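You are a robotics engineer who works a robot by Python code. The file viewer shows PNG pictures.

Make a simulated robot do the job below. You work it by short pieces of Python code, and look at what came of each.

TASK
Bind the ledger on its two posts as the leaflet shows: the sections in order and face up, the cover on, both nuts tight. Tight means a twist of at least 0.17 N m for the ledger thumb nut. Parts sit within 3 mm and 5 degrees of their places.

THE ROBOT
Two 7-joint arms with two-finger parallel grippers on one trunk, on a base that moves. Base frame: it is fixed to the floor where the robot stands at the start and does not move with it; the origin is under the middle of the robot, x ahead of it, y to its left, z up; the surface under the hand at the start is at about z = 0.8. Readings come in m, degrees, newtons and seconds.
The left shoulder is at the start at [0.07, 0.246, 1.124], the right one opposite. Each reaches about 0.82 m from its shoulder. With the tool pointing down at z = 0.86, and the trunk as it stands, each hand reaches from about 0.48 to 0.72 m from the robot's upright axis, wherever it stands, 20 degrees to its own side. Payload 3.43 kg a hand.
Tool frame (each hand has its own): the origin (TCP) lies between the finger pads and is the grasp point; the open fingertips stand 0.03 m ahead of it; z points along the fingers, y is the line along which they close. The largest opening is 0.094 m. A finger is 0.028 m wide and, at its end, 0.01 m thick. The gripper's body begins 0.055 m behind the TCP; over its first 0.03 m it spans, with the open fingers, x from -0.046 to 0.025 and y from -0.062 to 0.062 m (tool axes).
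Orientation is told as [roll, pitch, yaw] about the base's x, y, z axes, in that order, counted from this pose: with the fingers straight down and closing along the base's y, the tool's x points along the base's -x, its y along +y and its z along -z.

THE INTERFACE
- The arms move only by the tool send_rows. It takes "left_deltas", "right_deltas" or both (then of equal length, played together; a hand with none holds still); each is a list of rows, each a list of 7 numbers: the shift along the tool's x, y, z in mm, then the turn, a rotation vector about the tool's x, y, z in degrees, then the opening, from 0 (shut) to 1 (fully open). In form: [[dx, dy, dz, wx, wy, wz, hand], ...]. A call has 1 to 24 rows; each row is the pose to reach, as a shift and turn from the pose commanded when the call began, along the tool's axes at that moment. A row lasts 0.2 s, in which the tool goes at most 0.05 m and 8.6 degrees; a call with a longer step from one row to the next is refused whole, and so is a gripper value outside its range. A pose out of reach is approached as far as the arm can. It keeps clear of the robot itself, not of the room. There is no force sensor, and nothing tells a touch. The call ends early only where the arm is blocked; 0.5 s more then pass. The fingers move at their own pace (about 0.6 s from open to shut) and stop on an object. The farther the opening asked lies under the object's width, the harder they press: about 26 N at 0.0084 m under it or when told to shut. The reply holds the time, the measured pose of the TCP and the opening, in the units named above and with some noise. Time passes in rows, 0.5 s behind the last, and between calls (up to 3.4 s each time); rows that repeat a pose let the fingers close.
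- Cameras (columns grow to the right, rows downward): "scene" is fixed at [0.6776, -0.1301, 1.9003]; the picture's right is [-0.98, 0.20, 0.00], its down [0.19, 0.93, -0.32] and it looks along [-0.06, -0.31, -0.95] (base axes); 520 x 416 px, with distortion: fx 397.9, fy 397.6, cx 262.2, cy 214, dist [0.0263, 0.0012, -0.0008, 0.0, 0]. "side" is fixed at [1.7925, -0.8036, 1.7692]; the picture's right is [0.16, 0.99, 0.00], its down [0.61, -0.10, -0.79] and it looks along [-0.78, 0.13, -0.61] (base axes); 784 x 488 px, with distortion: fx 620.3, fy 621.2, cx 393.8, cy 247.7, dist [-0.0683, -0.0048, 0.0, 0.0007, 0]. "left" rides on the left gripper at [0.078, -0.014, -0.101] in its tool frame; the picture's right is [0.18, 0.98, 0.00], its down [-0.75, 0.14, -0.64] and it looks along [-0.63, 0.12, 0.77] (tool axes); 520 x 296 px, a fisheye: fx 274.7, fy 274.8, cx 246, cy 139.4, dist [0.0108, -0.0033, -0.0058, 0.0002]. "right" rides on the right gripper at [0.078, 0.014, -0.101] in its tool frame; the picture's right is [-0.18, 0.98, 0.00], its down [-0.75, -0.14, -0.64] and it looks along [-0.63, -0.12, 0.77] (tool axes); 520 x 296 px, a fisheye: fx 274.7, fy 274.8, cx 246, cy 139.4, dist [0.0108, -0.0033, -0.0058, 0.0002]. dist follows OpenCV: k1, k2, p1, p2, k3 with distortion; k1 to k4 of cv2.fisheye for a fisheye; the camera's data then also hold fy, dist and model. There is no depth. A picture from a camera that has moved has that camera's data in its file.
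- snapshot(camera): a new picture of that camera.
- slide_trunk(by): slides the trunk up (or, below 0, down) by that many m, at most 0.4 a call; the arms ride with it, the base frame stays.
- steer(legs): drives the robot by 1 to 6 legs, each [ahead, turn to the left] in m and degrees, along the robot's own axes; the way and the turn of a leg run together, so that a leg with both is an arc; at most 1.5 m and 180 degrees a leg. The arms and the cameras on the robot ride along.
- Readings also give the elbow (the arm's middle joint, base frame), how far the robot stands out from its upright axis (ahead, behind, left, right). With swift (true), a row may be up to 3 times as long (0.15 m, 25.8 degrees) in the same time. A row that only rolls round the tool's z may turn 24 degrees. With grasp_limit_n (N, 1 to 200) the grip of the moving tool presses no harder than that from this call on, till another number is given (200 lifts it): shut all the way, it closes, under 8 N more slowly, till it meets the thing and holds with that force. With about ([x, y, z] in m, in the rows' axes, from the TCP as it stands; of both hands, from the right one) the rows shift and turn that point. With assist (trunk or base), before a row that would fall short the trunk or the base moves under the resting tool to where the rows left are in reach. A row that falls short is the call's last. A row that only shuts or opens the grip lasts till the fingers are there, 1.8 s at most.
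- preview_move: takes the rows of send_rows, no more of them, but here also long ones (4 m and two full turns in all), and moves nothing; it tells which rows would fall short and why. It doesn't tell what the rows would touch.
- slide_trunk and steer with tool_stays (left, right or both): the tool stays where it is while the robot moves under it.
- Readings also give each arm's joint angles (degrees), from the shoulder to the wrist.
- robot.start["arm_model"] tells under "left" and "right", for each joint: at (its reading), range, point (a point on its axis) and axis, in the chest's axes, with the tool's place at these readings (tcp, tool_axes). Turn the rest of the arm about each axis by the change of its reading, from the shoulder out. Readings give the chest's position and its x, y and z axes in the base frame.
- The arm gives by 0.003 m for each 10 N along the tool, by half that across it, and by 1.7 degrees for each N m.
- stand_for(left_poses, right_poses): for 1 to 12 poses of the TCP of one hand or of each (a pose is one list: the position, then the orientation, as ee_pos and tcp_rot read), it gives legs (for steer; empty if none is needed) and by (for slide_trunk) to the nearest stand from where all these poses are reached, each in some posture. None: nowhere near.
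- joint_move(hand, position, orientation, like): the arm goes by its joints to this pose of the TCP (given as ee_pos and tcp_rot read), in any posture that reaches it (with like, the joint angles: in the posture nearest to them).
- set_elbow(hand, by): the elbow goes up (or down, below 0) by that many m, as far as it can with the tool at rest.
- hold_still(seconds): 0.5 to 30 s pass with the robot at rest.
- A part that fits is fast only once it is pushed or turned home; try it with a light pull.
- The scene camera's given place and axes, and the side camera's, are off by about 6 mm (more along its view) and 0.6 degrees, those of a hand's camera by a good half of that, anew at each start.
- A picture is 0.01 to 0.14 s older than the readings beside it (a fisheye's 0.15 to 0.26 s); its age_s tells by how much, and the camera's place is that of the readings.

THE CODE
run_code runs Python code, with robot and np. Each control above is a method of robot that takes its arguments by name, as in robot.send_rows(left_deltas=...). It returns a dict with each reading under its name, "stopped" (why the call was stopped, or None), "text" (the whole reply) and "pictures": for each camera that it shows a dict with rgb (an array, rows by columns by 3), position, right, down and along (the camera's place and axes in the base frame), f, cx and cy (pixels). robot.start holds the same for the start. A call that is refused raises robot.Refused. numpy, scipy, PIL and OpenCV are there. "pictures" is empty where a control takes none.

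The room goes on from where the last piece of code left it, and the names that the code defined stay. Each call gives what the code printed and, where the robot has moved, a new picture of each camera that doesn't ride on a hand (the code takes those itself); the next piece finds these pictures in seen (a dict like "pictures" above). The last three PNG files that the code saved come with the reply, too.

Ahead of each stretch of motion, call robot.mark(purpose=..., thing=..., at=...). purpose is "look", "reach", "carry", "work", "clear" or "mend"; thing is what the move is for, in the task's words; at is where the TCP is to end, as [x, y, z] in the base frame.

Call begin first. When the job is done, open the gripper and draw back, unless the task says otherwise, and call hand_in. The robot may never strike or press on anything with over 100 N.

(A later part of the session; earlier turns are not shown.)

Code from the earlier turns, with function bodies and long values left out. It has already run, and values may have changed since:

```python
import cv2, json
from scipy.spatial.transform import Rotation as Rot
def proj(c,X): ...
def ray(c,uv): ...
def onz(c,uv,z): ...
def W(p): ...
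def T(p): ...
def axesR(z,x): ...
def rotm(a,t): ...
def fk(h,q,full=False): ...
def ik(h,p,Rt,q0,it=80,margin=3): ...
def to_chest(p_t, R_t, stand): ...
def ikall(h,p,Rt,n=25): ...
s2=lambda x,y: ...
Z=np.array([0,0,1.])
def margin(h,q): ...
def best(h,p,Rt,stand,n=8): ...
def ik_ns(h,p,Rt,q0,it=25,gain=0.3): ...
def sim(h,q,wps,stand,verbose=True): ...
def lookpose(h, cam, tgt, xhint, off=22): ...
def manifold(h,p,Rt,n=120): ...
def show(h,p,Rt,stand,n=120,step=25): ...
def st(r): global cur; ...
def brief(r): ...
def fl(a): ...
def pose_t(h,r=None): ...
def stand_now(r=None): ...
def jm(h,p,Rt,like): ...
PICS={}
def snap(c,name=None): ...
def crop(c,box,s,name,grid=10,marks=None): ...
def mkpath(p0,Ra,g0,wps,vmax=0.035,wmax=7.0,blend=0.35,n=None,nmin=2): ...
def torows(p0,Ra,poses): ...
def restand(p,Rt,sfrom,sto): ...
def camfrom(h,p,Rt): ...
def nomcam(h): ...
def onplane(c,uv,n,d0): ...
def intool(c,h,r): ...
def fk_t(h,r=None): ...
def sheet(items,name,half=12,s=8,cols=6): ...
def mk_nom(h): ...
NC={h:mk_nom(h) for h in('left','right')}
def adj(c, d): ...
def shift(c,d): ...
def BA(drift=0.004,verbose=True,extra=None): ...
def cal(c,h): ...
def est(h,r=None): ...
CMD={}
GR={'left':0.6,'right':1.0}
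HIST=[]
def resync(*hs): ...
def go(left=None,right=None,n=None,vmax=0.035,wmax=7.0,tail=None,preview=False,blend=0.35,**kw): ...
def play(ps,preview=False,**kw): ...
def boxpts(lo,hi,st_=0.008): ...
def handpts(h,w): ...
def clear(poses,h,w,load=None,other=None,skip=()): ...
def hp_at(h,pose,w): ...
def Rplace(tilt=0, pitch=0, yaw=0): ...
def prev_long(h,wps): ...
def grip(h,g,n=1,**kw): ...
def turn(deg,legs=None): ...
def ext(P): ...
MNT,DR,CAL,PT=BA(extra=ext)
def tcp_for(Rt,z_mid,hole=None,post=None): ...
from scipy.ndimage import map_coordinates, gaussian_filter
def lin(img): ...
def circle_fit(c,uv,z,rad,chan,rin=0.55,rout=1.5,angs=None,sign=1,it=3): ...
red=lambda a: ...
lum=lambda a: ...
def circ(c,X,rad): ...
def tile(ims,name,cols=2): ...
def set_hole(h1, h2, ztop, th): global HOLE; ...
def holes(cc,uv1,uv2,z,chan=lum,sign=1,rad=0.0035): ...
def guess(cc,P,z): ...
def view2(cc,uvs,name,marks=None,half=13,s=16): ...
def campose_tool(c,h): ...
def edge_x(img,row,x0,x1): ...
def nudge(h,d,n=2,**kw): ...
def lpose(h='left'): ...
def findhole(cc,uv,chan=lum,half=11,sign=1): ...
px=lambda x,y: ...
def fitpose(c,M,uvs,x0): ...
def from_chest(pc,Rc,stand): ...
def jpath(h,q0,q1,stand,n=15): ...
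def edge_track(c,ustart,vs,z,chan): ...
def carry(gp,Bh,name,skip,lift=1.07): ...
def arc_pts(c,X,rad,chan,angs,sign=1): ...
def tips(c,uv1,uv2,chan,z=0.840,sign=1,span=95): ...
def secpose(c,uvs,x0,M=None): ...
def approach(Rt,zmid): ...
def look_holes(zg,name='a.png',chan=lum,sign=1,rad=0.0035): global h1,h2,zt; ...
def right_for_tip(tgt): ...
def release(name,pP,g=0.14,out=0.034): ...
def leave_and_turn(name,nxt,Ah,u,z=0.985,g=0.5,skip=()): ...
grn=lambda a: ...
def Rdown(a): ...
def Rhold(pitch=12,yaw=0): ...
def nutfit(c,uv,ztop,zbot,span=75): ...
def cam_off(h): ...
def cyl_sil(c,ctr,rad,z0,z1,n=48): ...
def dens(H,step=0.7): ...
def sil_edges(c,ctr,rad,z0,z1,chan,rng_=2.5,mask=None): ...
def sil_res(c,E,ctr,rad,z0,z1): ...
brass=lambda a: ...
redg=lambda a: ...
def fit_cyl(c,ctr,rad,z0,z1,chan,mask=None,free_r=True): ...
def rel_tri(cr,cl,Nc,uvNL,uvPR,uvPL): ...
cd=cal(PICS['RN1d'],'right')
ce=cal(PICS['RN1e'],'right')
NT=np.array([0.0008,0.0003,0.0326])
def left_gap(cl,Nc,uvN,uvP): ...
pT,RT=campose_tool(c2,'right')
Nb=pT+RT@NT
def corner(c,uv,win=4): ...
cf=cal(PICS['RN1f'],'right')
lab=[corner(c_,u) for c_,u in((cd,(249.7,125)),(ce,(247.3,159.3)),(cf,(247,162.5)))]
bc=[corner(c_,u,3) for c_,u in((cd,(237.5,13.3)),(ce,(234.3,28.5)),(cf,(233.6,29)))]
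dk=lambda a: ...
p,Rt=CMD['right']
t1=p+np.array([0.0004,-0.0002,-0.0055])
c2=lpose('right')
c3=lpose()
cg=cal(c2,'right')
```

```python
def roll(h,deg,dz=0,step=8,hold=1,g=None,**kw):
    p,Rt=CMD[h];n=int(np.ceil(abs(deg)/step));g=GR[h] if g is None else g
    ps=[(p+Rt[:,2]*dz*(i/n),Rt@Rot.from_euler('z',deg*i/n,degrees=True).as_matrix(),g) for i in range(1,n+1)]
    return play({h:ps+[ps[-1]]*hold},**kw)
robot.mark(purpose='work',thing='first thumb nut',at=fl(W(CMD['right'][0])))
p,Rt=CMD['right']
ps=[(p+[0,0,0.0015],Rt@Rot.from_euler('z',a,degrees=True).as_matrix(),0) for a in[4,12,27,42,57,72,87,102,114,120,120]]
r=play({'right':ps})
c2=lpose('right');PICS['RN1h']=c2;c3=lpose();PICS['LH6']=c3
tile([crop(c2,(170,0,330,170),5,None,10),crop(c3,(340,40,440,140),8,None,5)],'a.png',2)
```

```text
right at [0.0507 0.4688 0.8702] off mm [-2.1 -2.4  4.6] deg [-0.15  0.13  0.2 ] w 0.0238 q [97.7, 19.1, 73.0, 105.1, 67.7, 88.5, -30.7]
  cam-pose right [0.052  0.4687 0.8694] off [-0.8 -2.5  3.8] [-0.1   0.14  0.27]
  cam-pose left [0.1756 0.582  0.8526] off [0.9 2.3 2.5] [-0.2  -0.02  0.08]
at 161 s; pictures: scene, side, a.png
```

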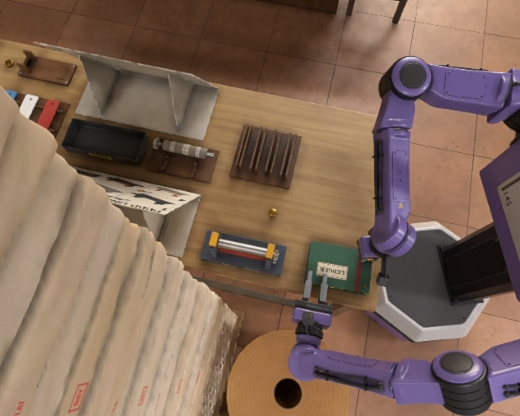

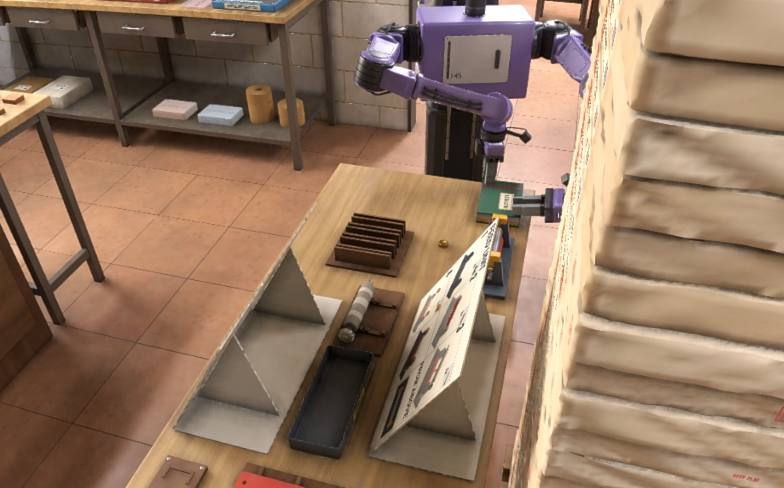

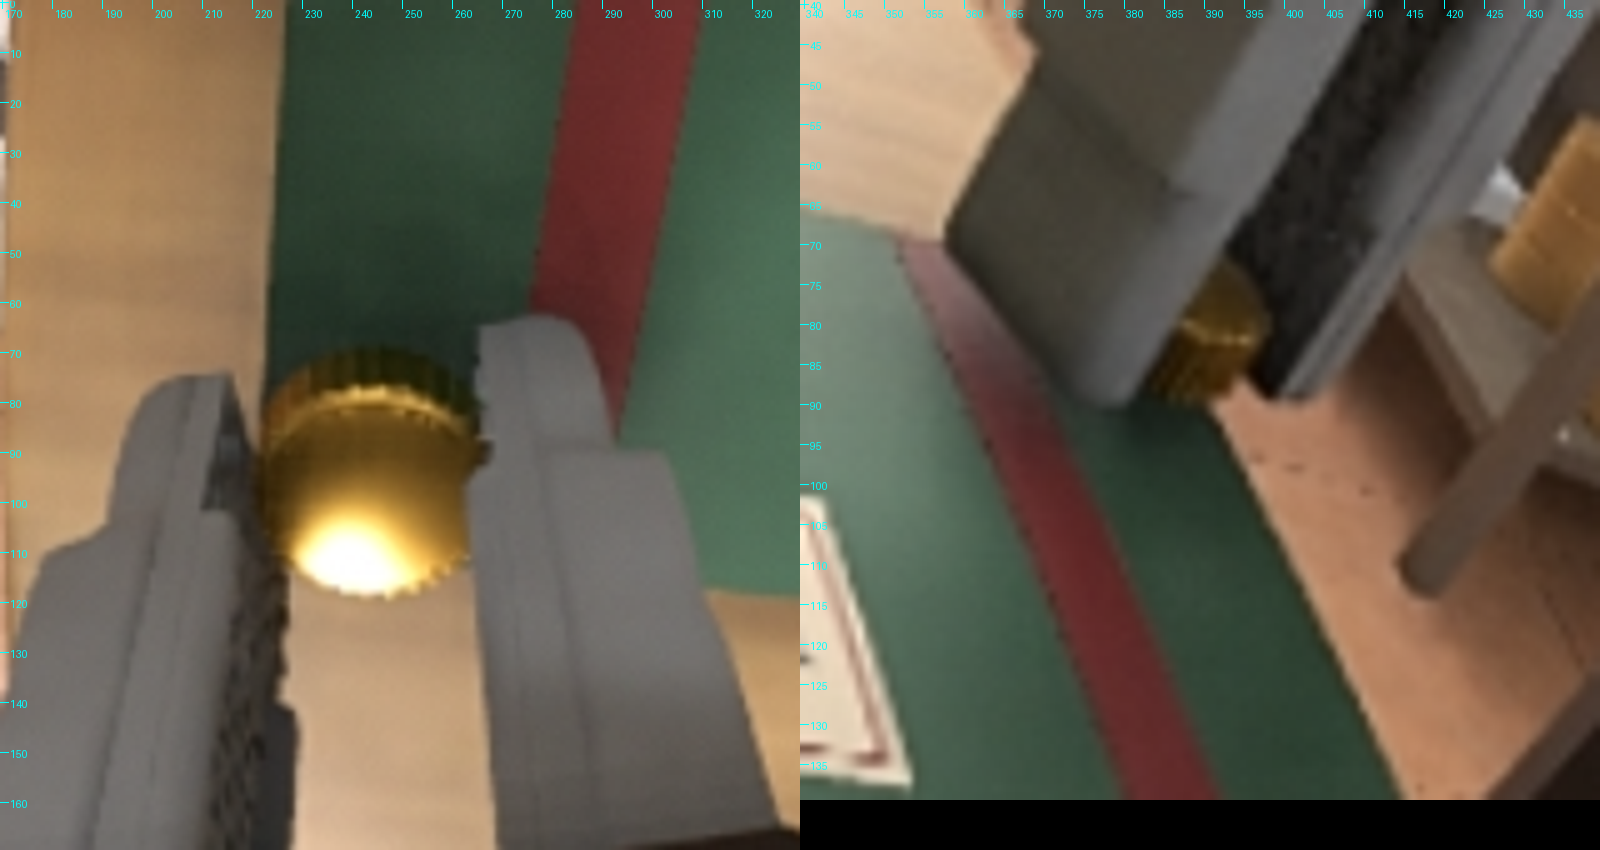

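```python
p,Rt=CMD['right']
ps=[(p,Rt@Rot.from_euler('z',a,degrees=True).as_matrix(),0) for a in[8,23,38,52,60,60]]
r=play({'right':ps})
c2=lpose('right');PICS['RN1i']=c2;c3=lpose();PICS['LH7']=c3
tile([crop(PICS['LH5'],(358,54,408,104),14,None,5),crop(c3,(358,54,408,104),14,None,5),crop(c2,(170,0,330,170),4,None,10)],'a.png',2)
```

```text
right at [0.0501 0.4699 0.8698] off mm [-2.7 -1.3  4.2] deg [0.01 0.06 0.26] w 0.0239 q [90.7, 20.4, 78.8, 104.8, 59.4, 94.9, 26.8]
  cam-pose right [0.0505 0.4688 0.8696] off [-2.3 -2.4  4. ] [0.07 0.05 0.3 ]
  cam-pose left [0.1755 0.5822 0.8526] off [0.7 2.5 2.5] [-0.2  -0.04  0.08]
at 163 s; pictures: scene, side, a.png
```

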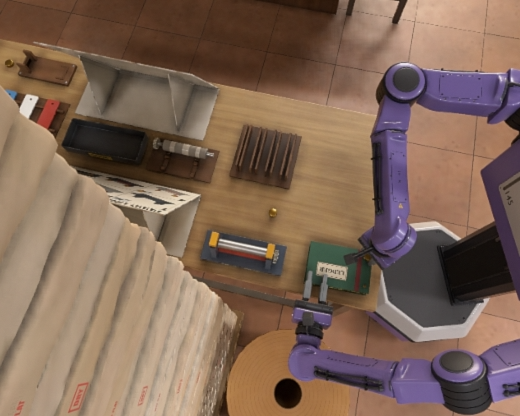

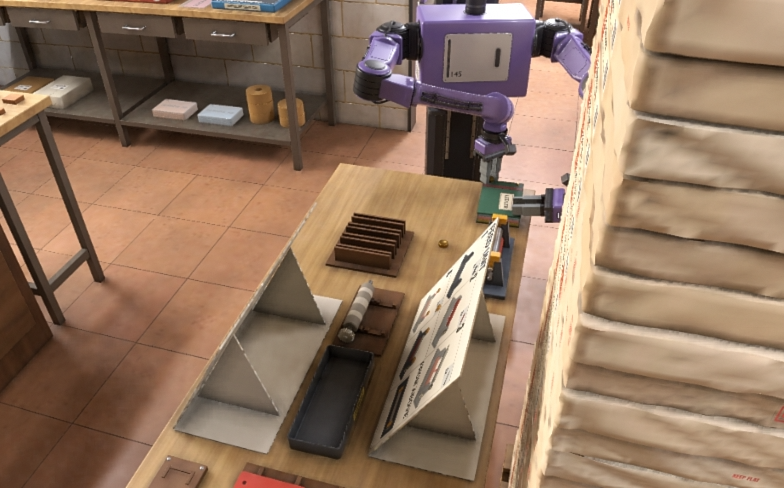

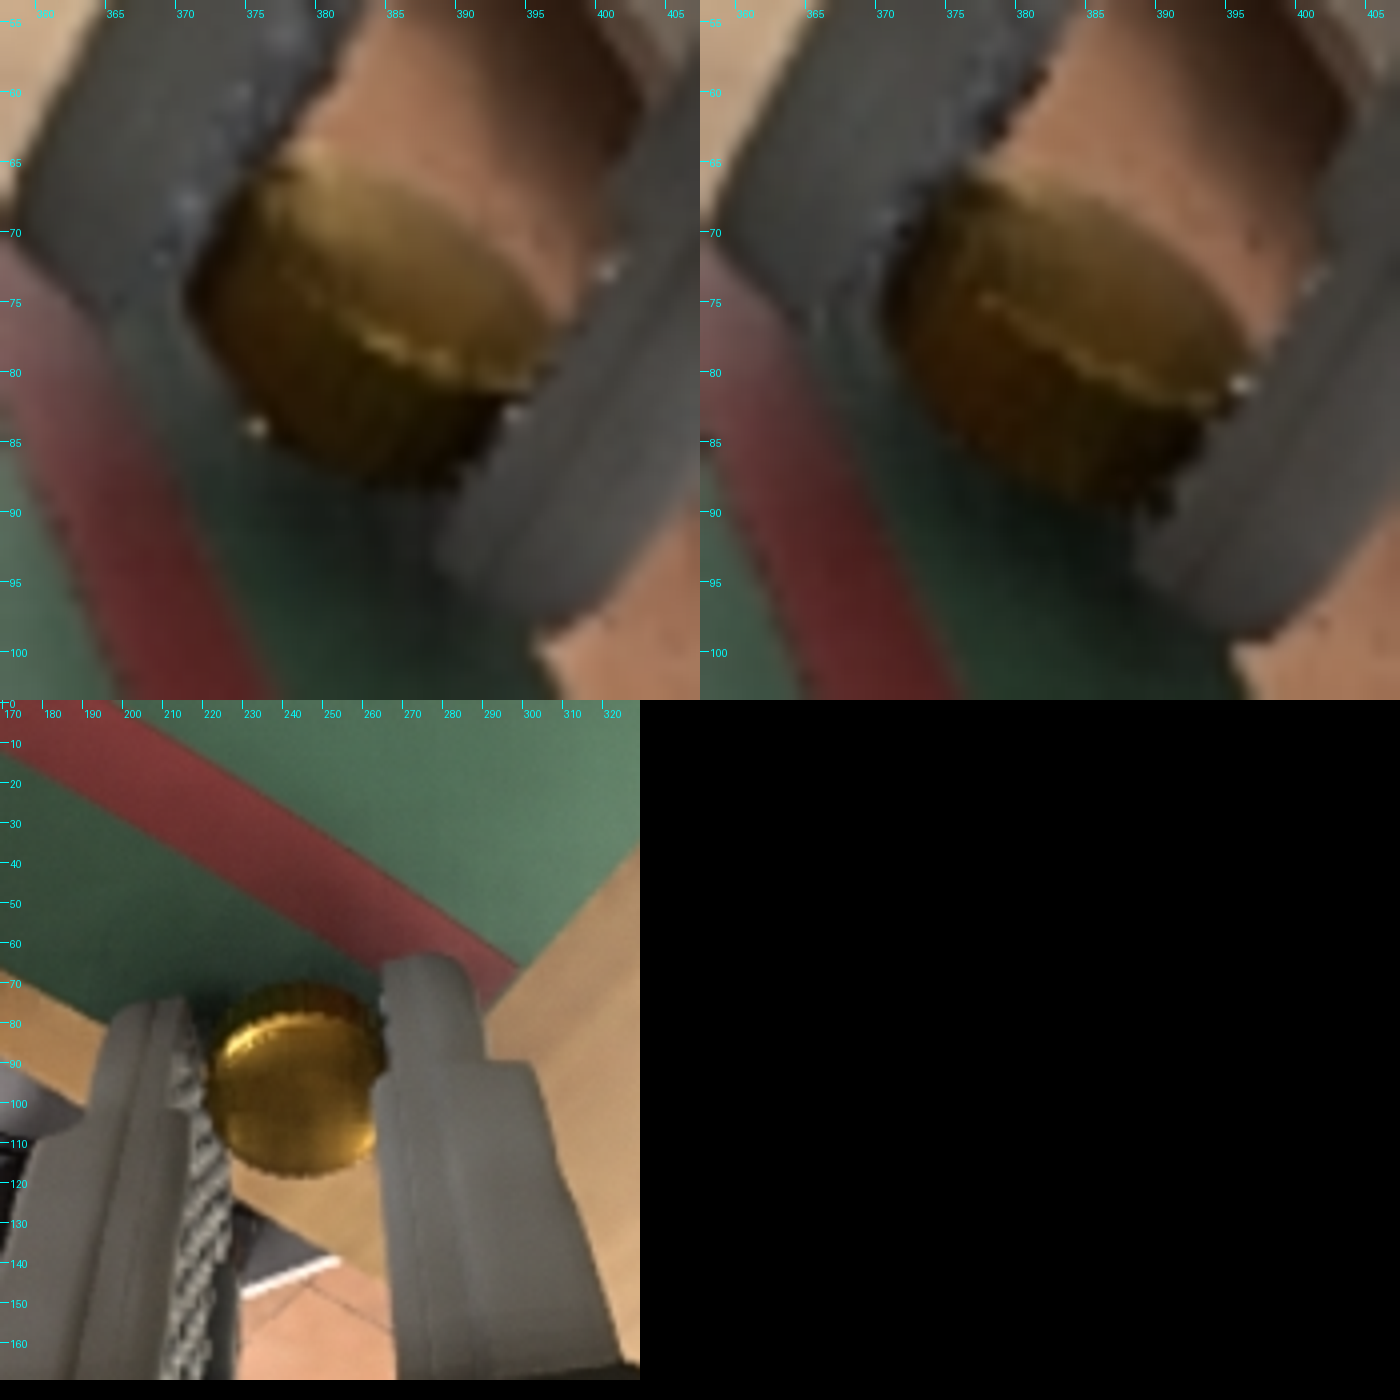

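```python
def rollposes(h,deg,dz=0,step=18,hold=1):
    p,Rt=CMD[h];n=int(np.ceil(abs(deg)/step))+1;s=np.r_[0.5,np.arange(1.5,n-0.9,1.0),n-1]/(n-1) if n>2 else np.array([0.5,1])
    ps=[(p+[0,0,dz*x],Rt@Rot.from_euler('z',deg*x,degrees=True).as_matrix(),GR[h]) for x in s]
    return ps+[ps[-1]]*hold
def max_roll(h,cands):
    for a in cands:
        t=robot.preview_move(**{h+'_deltas':torows(*CMD[h],rollposes(h,a))})['text']
        if 'every row' in t: return a
        print(a,t[:150])
a=max_roll('right',[135,125,115,105,95,85,75]);print(a)
r=play({'right':rollposes('right',a-5)})
c2=lpose('right');PICS['RN1j']=c2;c3=lpose();PICS['LH8']=c3
tile([crop(c3,(345,45,425,125),9,None,5),crop(c2,(170,0,330,170),4,None,10)],'a.png',2)
```

```text
135
right at [0.051  0.4719 0.8693] off mm [-1.8  0.7  3.7] deg [ 0.25 -0.13  0.41] w 0.0238 q [76.1, 21.4, 93.0, 104.9, 40.8, 110.9, 147.7]
  cam-pose right [0.0509 0.4704 0.8693] off [-1.9 -0.8  3.7] [ 0.19 -0.17  0.39]
  cam-pose left [0.1759 0.5827 0.8525] off [1.2 3.  2.4] [-0.28 -0.03  0.07]
at 165 s; pictures: scene, side, a.png
```

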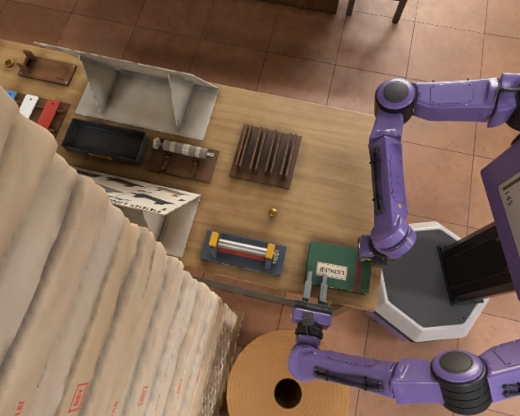

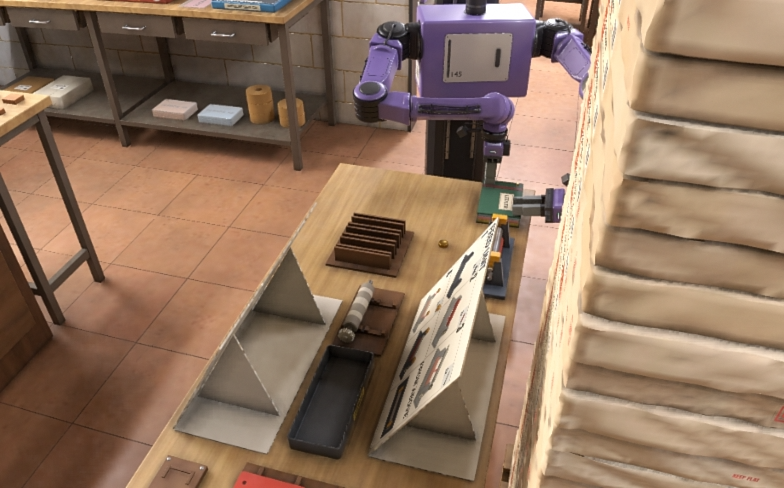

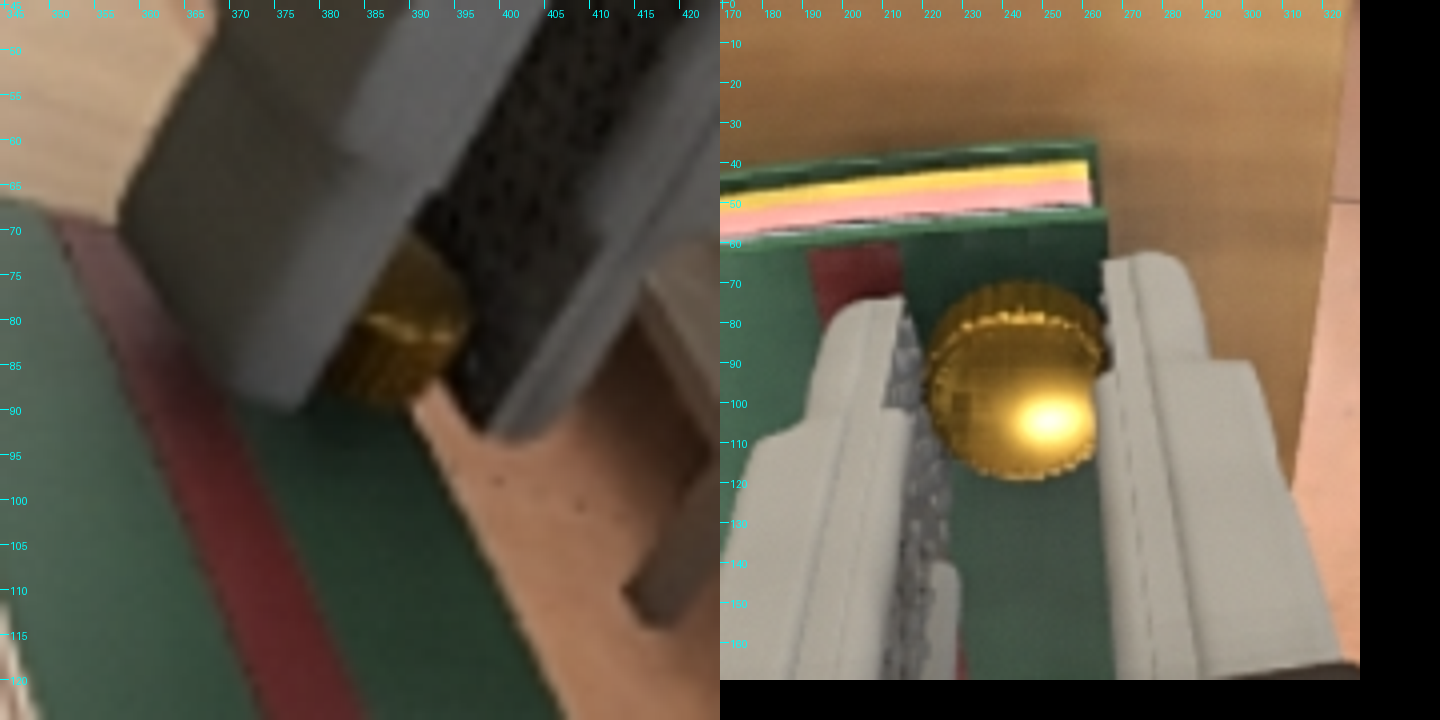

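```python
nr=adj(NC['right'],MNT['R'])
def intool_cam(nm):
    c=dict(nr);c['rgb']=PICS[nm]['rgb'];return c
def refine_line(c,a,b,chan,n=14,w=3):
    g=chan(c['rgb'].astype(float));a=np.array(a,float);b=np.array(b,float);t=(b-a)/np.linalg.norm(b-a);nn=np.array([t[1],-t[0]]);out=[];ts=np.linspace(-w,w,31)
    for s in np.linspace(0,1,n):
        q=a+(b-a)*s+ts[:,None]*nn;v=map_coordinates(g,[q[:,1],q[:,0]],order=3,mode='nearest');dv=np.abs(np.gradient(v));k=np.argmax(dv[2:-2])+2
        ww=np.clip(dv-0.6*dv[k],0,None)+1e-12;ww[np.abs(np.arange(31)-k)>6]=0;out.append(a+(b-a)*s+nn*(ts*ww).sum()/ww.sum())
    return np.array(out)
rg_=lambda a:a[...,0]-a[...,1]
def dist_line(c,pts,z,ctr):
    X=np.array([onplane(c,p,Z,z)[:2] for p in pts]);m=X.mean(0);t=np.linalg.svd(X-m)[2][0];return abs((ctr-m)@np.array([t[1],-t[0]]))*1000
def nut_tool(nm,zb=0.0322):
    c=intool_cam(nm);g=c['rgb'].astype(float)
    return c
LINES={'RN1g':{'stripe_far':((229,118.5),(262,138))},
 'RN1h':{'spine':((226.3,3),(222.9,70)),'stripe':((283.2,3),(276.3,58))},
 'RN1i':{'spine':((150,56),(193,79)),'stripe':((172,14.5),(260,65)),'edge':((327,39),(302,66))},
 'RN1j':{'stripe':((214.2,62),(215.5,71))}}
for nm in LINES:
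    c=intool_cam(nm)
    for k,(a,b) in LINES[nm].items():
        pts=refine_line(c,a,b,rg_);print(nm,k,[round(dist_line(c,pts,0.032+g_,np.array([0.0005,0.0003])),1) for g_ in(0,0.002,0.004,0.006)])
c=intool_cam('RN1j');print('j -v edge',[round(dist_line(c,[(191.5,61.7),(214,59.6)],0.032+g_,np.array([0.0005,0.0003])),1) for g_ in(0,0.002,0.004,0.006)])
# post from the same lines, where it was in view
c=cal(PICS['RN1d'],'right');P=T(onz(c,(246.4,54.9),0.834))[:2]
def dl(c,a,b,z,P):
    X=np.array([T(onz(c,p,z))[:2] for p in refine_line(c,a,b,rg_)]);m=X.mean(0);t=np.linalg.svd(X-m)[2][0];return round(abs((P-m)@np.array([t[1],-t[0]]))*1000,1)
print('post to stripe',dl(c,(217,58.7),(232,67.5),0.831,P),'far side',dl(c,(209,71),(221,78),0.831,P),'to -v edge',dl(c,(214,59.5),(208.5,68),0.831,P))
tile([crop(PICS[n],(130,0,370,190),3,None) for n in('RN1g','RN1h','RN1i','RN1j')],'a.png')
```

```text
RN1g stripe_far [np.float64(22.3), np.float64(23.7), np.float64(25.0), np.float64(26.3)]
RN1h spine [np.float64(12.3), np.float64(12.4), np.float64(12.5), np.float64(12.6)]
RN1h stripe [np.float64(13.6), np.float64(13.9), np.float64(14.2), np.float64(14.5)]
RN1i spine [np.float64(9.6), np.float64(10.7), np.float64(11.9), np.float64(13.0)]
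RN1i stripe [np.float64(16.3), np.float64(15.6), np.float64(14.9), np.float64(14.2)]
RN1i edge [np.float64(15.5), np.float64(16.4), np.float64(17.3), np.float64(18.2)]
RN1j stripe [np.float64(14.5), np.float64(14.8), np.float64(15.0), np.float64(15.3)]
j -v edge [np.float64(19.1), np.float64(18.2), np.float64(17.4), np.float64(16.5)]
post to stripe 14.7 far side 26.9 to -v edge 16.7
at 165 s; pictures: a.png
```

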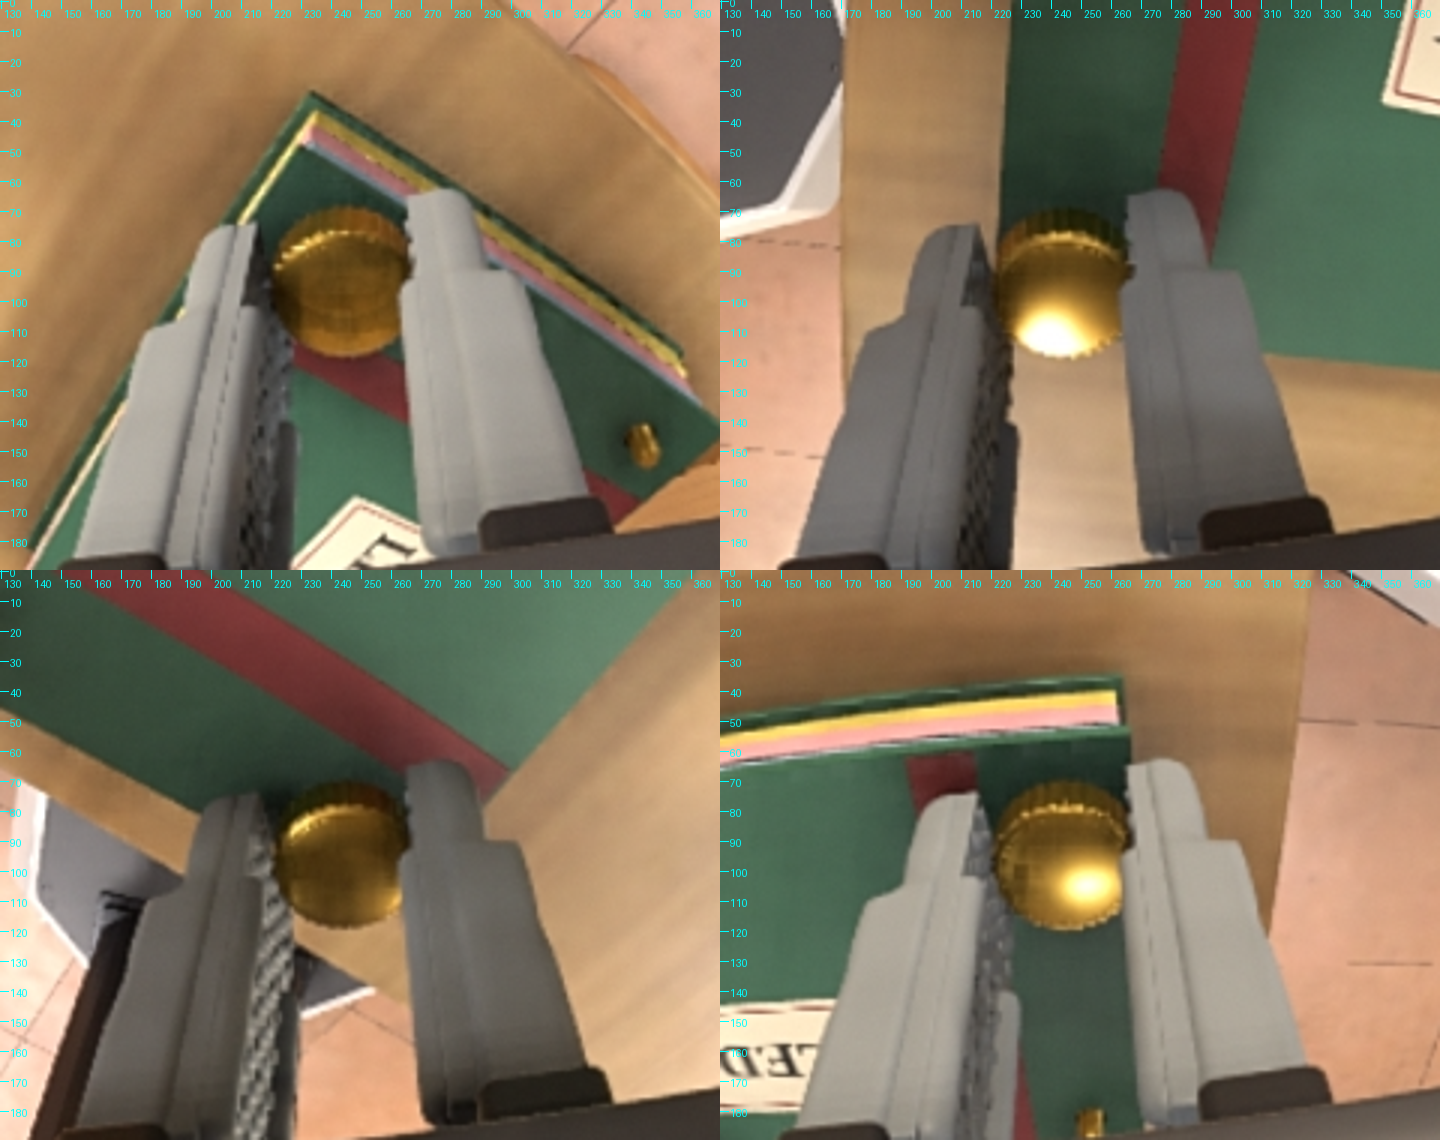

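```python
p,Rt=CMD['right']
r=play({'right':[(p+[0,0,dz],Rt,0) for dz in(0.003,0.0065,0.0065)]})
c2=lpose('right');PICS['RN1k']=c2;c3=lpose();PICS['LH9']=c3
tile([crop(PICS['LH8'],(335,45,435,205),5,None,10),crop(c3,(335,45,435,205),5,None,10),crop(PICS['RN1j'],(200,20,300,130),5,None,10),crop(c2,(200,20,300,130),5,None,10)],'a.png',4)
```

```text
right at [0.0527 0.4713 0.8704] off mm [-0.1  0.1 -1.7] deg [-0.11  0.06  0.18] w 0.0238 q [76.4, 21.4, 93.0, 104.7, 41.1, 111.4, 147.5]
  cam-pose right [0.0532 0.4695 0.8706] off [ 0.4 -1.7 -1.5] [-0.15  0.14  0.22]
  cam-pose left [0.1754 0.5829 0.852 ] off [0.6 3.2 2. ] [-0.35 -0.05  0.17]
at 166 s; pictures: scene, side, a.png
```

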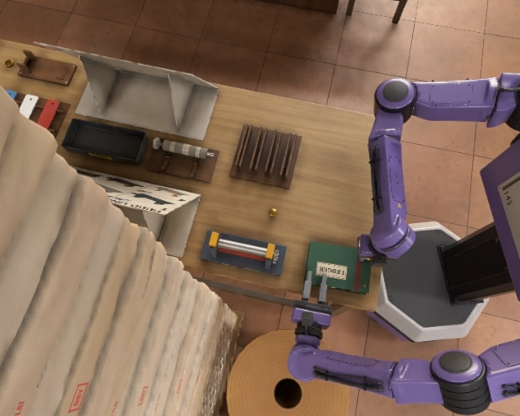

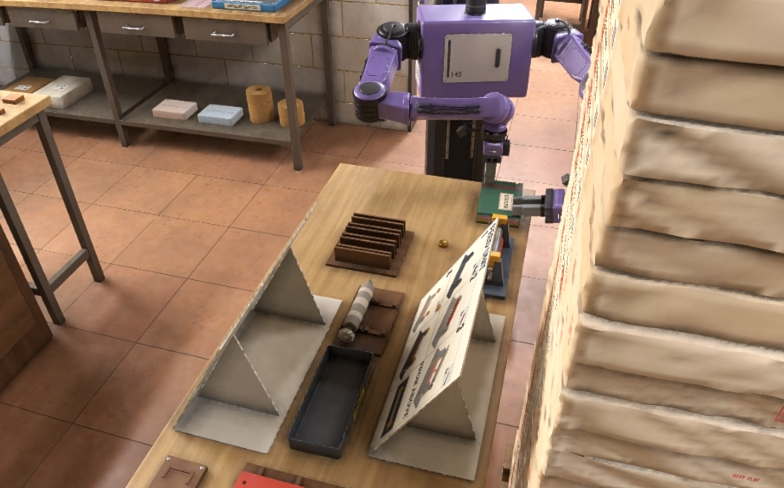

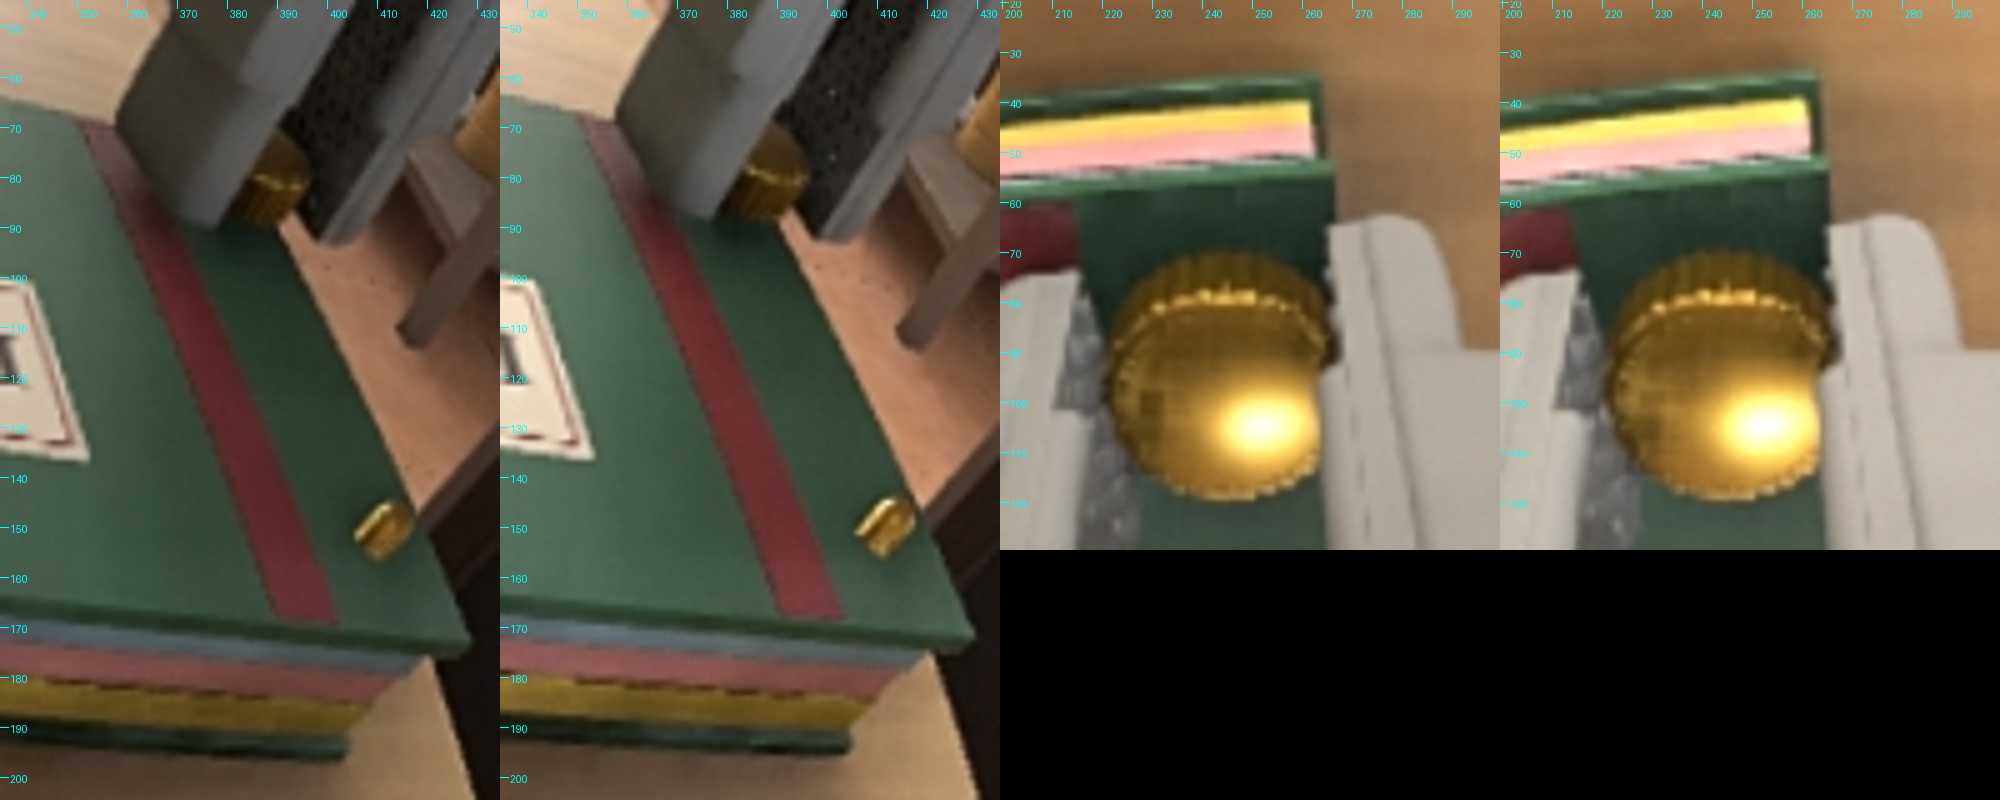

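```python
import inspect
cl=snap('left','l_pull2');cr=snap('right','r_pull2')
tile([crop(cl,(330,40,450,170),6,None),crop(cr,(180,90,340,220),5,None)],'a.png',2)
tile([crop(cl,(0,0,520,296),2,None,50),crop(cr,(0,0,520,296),2,None,50)],'b.png',1)
print(list(PICS.keys())[-30:])
```

```text
['Lpre4', 'Lh4a', 'RB4', 'Lh4b', 'RN1', 'LH0', 'RN1b', 'LH1', 'RN1c', 'RN1d', 'LH2', 'RN1e', 'LH3', 'RN1f', 'LH4', 'ovLH2', 'ovLH3', 'ovLH4', 'RN1g', 'LH5', 'RN1h', 'LH6', 'RN1i', 'LH7', 'RN1j', 'LH8', 'RN1k', 'LH9', 'l_pull2', 'r_pull2']
at 166 s; pictures: a.png, b.png
```

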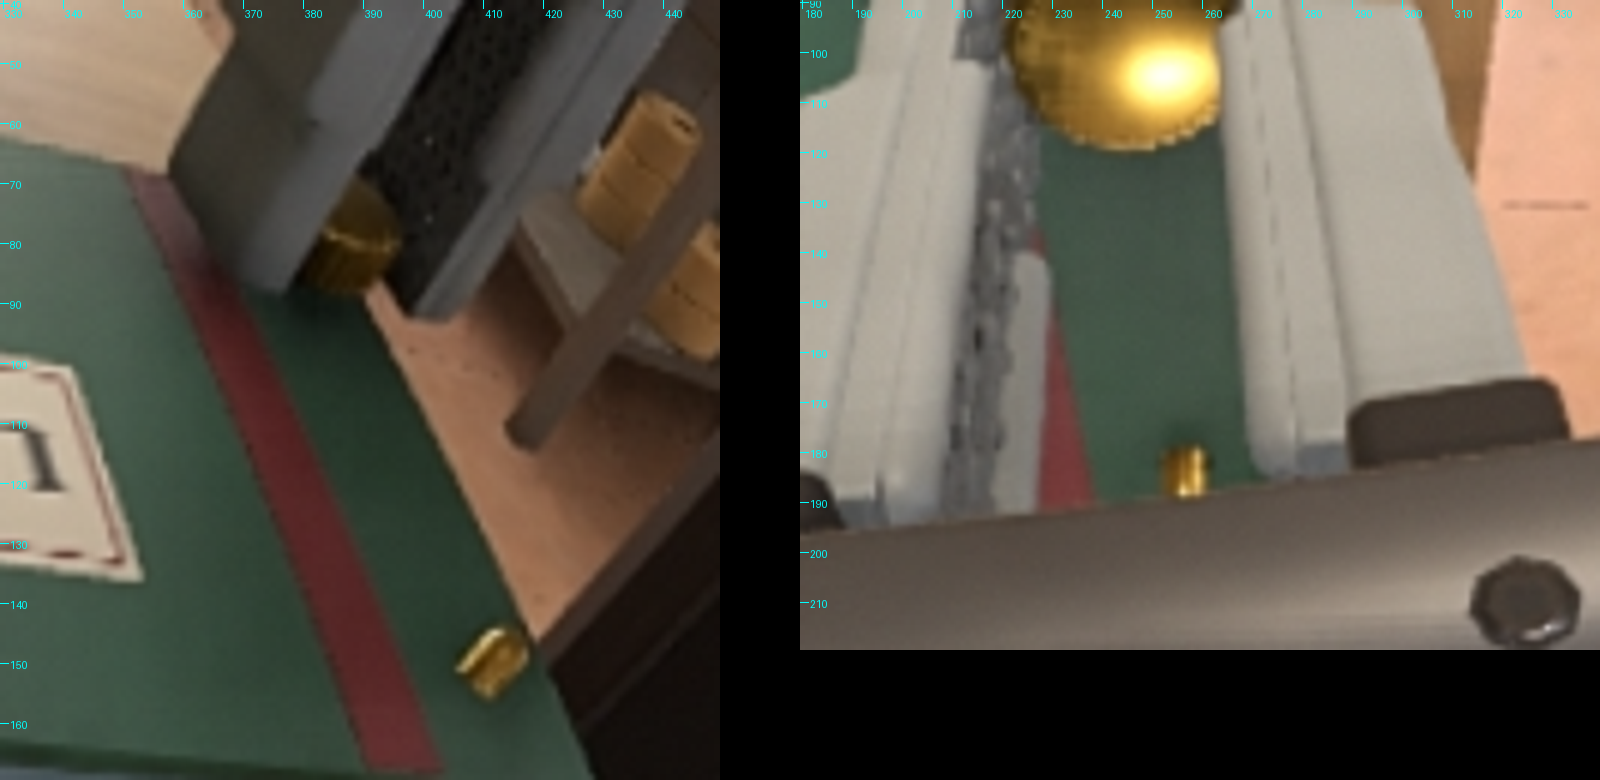

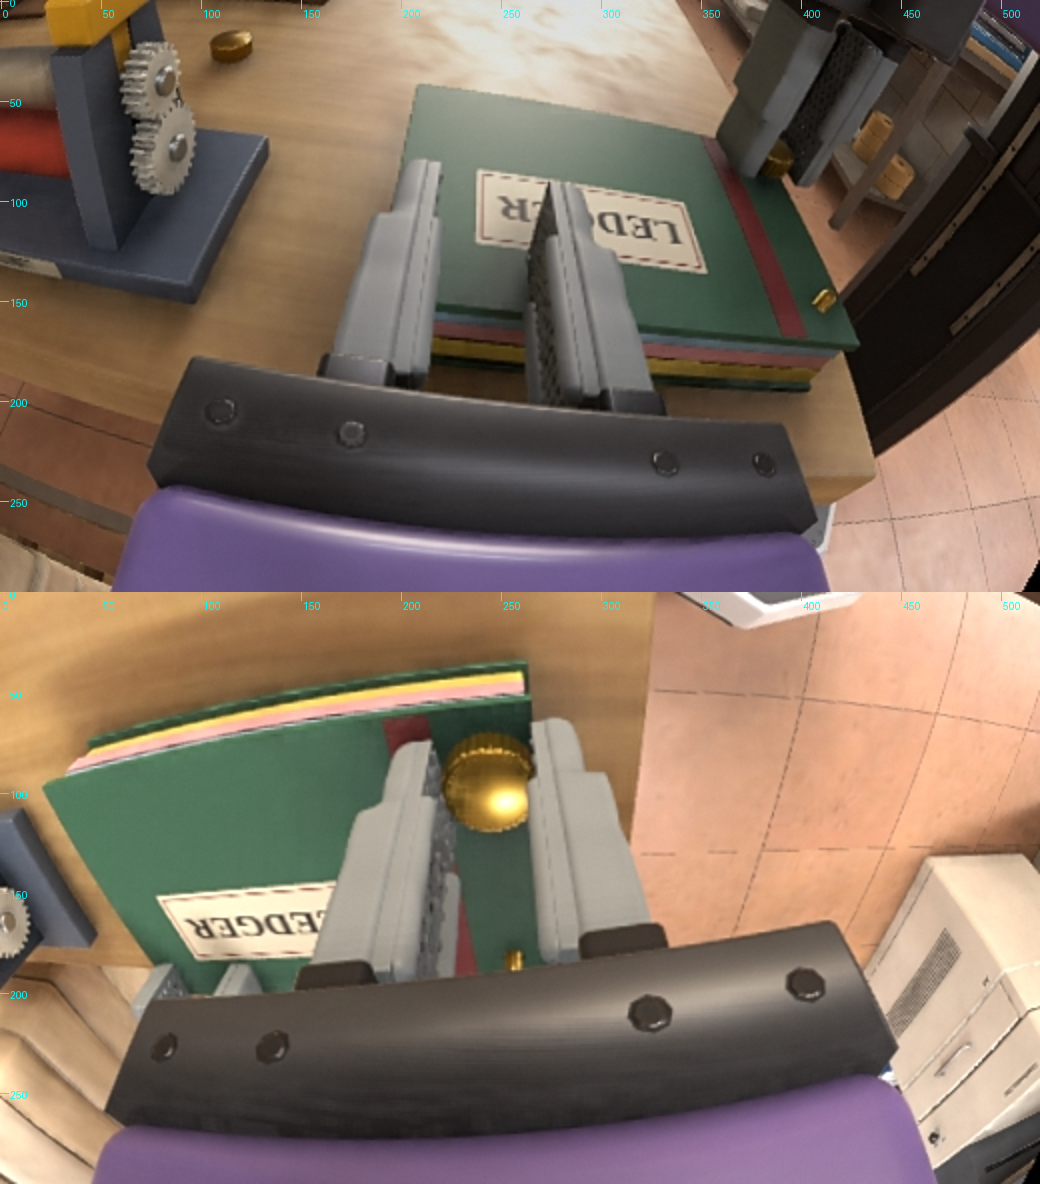

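```python
p,Rt=CMD['right'];p1=np.array([p[0],p[1],0.8695])
robot.mark(purpose="reach",thing="near thumb nut (wind wrist back for a new grip)",at=fl(W(p1)))
ps=[(p1,Rt,0),(p1,Rt,0.42)]
n=14
s=np.r_[0.5,np.arange(1.5,n-0.9,1.0),n-1]/(n-1)
ps+=[(p1,Rt@Rot.from_euler('z',-310*x,degrees=True).as_matrix(),0.42) for x in s]
ps+=[ps[-1]]
print(len(ps),np.diff(s).max()*310)
t=play({'right':ps},preview=True)
if 'every row' in t:
    r=play({'right':ps})
    cr=lpose('right');cl=snap('left','LH10');PICS['RN1l']=cr
    tile([crop(cl,(340,40,440,140),8,None),crop(cr,(190,40,310,160),6,None)],'a.png',2)
```

```text
17 23.846153846153864
17 rows: right hand would fall short: row 11, 12, 13, 14 (row 11: joint 6, 7 at its end (1 is at the shoulder); short by 0.002 m and 80.0 degrees; another posture of the arm reaches the last pose; with assist the robot looks for a place from which the rows are in reach)
at 166 s; pictures: scene, side
```

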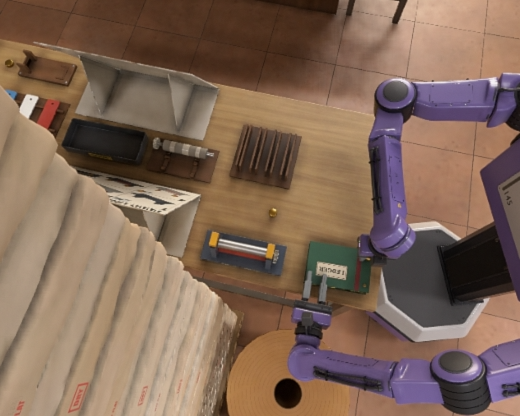

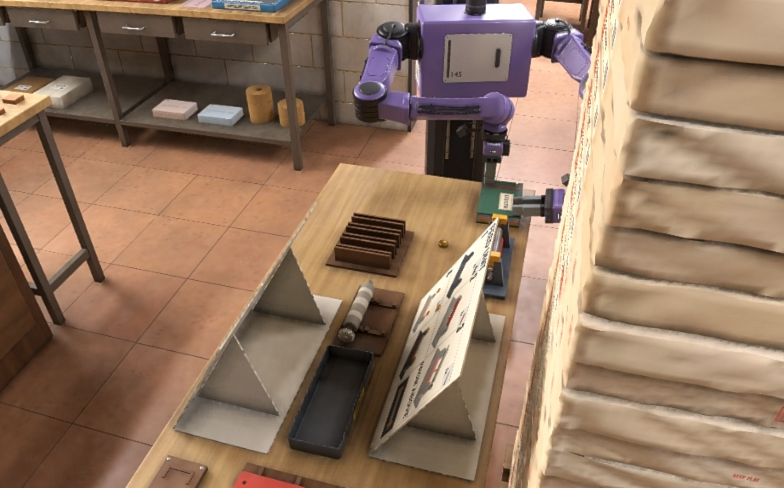

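```python
rows=torows(*CMD['right'],ps)
print(np.round(np.array(rows),1))
rows2=[list(r_) for r_ in rows]
for r_ in rows2:
    if r_[5]>1: r_[5]-=360
print(robot.preview_move(right_deltas=rows2)['text'])
print(HIST[-1]['right_joint angles'],[j['range'] for j in robot.start['arm_model']['right']['joints']] if 'joints' in robot.start['arm_model']['right'] else robot.start['arm_model']['right'])
```

```text
[[   0.     0.     2.6    0.     0.     0.     0. ]
 [   0.     0.     2.6    0.     0.     0.     0.4]
 [   0.     0.     2.6    0.     0.   -11.9    0.4]
 [   0.     0.     2.6    0.     0.   -35.8    0.4]
 [   0.     0.     2.6    0.     0.   -59.6    0.4]
 [   0.     0.     2.6    0.     0.   -83.5    0.4]
 [   0.     0.     2.6   -0.    -0.  -107.3    0.4]
 [   0.     0.     2.6   -0.    -0.  -131.2    0.4]
 [   0.     0.     2.6   -0.    -0.  -155.     0.4]
 [   0.     0.     2.6   -0.    -0.  -178.8    0.4]
 [   0.     0.     2.6    0.     0.   157.3    0.4]
 [   0.     0.     2.6    0.     0.   133.5    0.4]
 [   0.     0.     2.6    0.     0.   109.6    0.4]
 [   0.     0.     2.6    0.     0.    85.8    0.4]
 [   0.     0.     2.6    0.     0.    61.9    0.4]
 [   0.     0.     2.6    0.     0.    50.     0.4]
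 [   0.     0.     2.6    0.     0.    50.     0.4]]
every row is in reach
[76.4, 21.4, 93.0, 104.7, 41.1, 111.4, 147.5] {'at': [79.15, 101.1, 137.06, 124.43, 8.14, -163.39, 104.08], 'range': [[-66.0, 170.0], [-23.0, 147.0], [-147.0, 147.0], [2.0, 144.0], [-164.0, 164.0], [-164.0, 164.0], [-172.0, 172.0]], 'point': [[0.0699, -0.1768, 0.0001], [0.0699, -0.246, 0.0001], [0.0535, -0.3313, 0.0033], [0.0387, -0.534, 0.0283], [0.129, -0.5124, 0.0893], [0.3023, -0.4108, 0.1959], [0.3023, -0.4108, 0.1409]], 'axis': [[0.0, -1.0, 0.0002], [-0.1882, -0.0002, -0.9821], [-0.1891, -0.9813, 0.0365], [-0.5774, 0.1411, 0.8042], [0.7621, 0.4467, 0.4687], [0.8402, 0.2107, -0.4997], [0.0006, -0.0003, -1.0]], 'slides': [False, False, False, False, False, False, False], 'tcp': [0.3024, -0.4109, 0.0059], 'tool_axes': [[-1.0, -0.0003, -0.0006], [-0.0003, 1.0, -0.0003], [0.0006, -0.0003, -1.0]]}
at 166 s; pictures: scene, side
```

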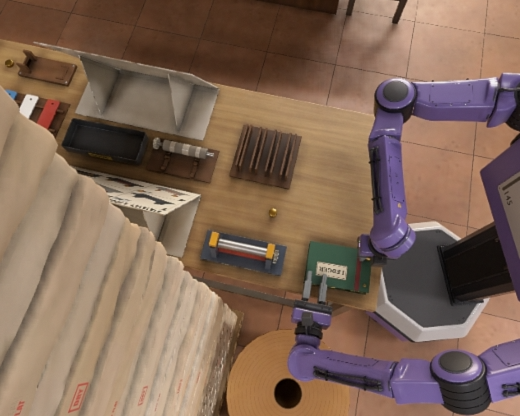

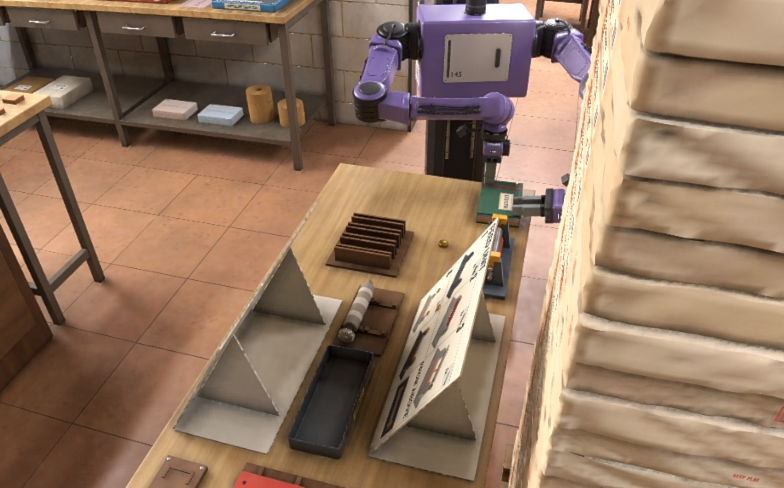

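```python
def torows(p0,Ra,poses):
    out=[];prev=np.zeros(3)
    for p,Rt,g in poses:
        v=Rot.from_matrix(Ra.T@Rt).as_rotvec(degrees=True);a=np.linalg.norm(v)
        if a>1e-6:
            v2=v*(a-360)/a
            if np.linalg.norm(v2-prev)<np.linalg.norm(v-prev): v=v2
        prev=v;out.append(fl(np.r_[Ra.T@(p-p0)*1000,v,np.clip(g,0,1)]))
    return out
t=play({'right':ps},preview=True)
if 'every row' in t:
    r=play({'right':ps})
    cr=lpose('right');cl=snap('left','LH10');PICS['RN1l']=cr
    tile([crop(cl,(340,40,440,140),8,None),crop(cr,(190,40,310,160),6,None)],'a.png',2)
```

```text
17 rows: every row is in reach
right at [0.0518 0.4705 0.8705] off mm [-1.  -0.7  1. ] deg [ 0.19 -0.16  0.  ] w 0.0395 q [104.6, 16.4, 65.6, 105.1, 76.4, 79.3, -147.5]
  cam-pose right [0.0509 0.4695 0.8695] off [-1.9 -1.7 -0. ] [ 0.16 -0.04 -0.08]
at 170 s; pictures: scene, side, a.png
```

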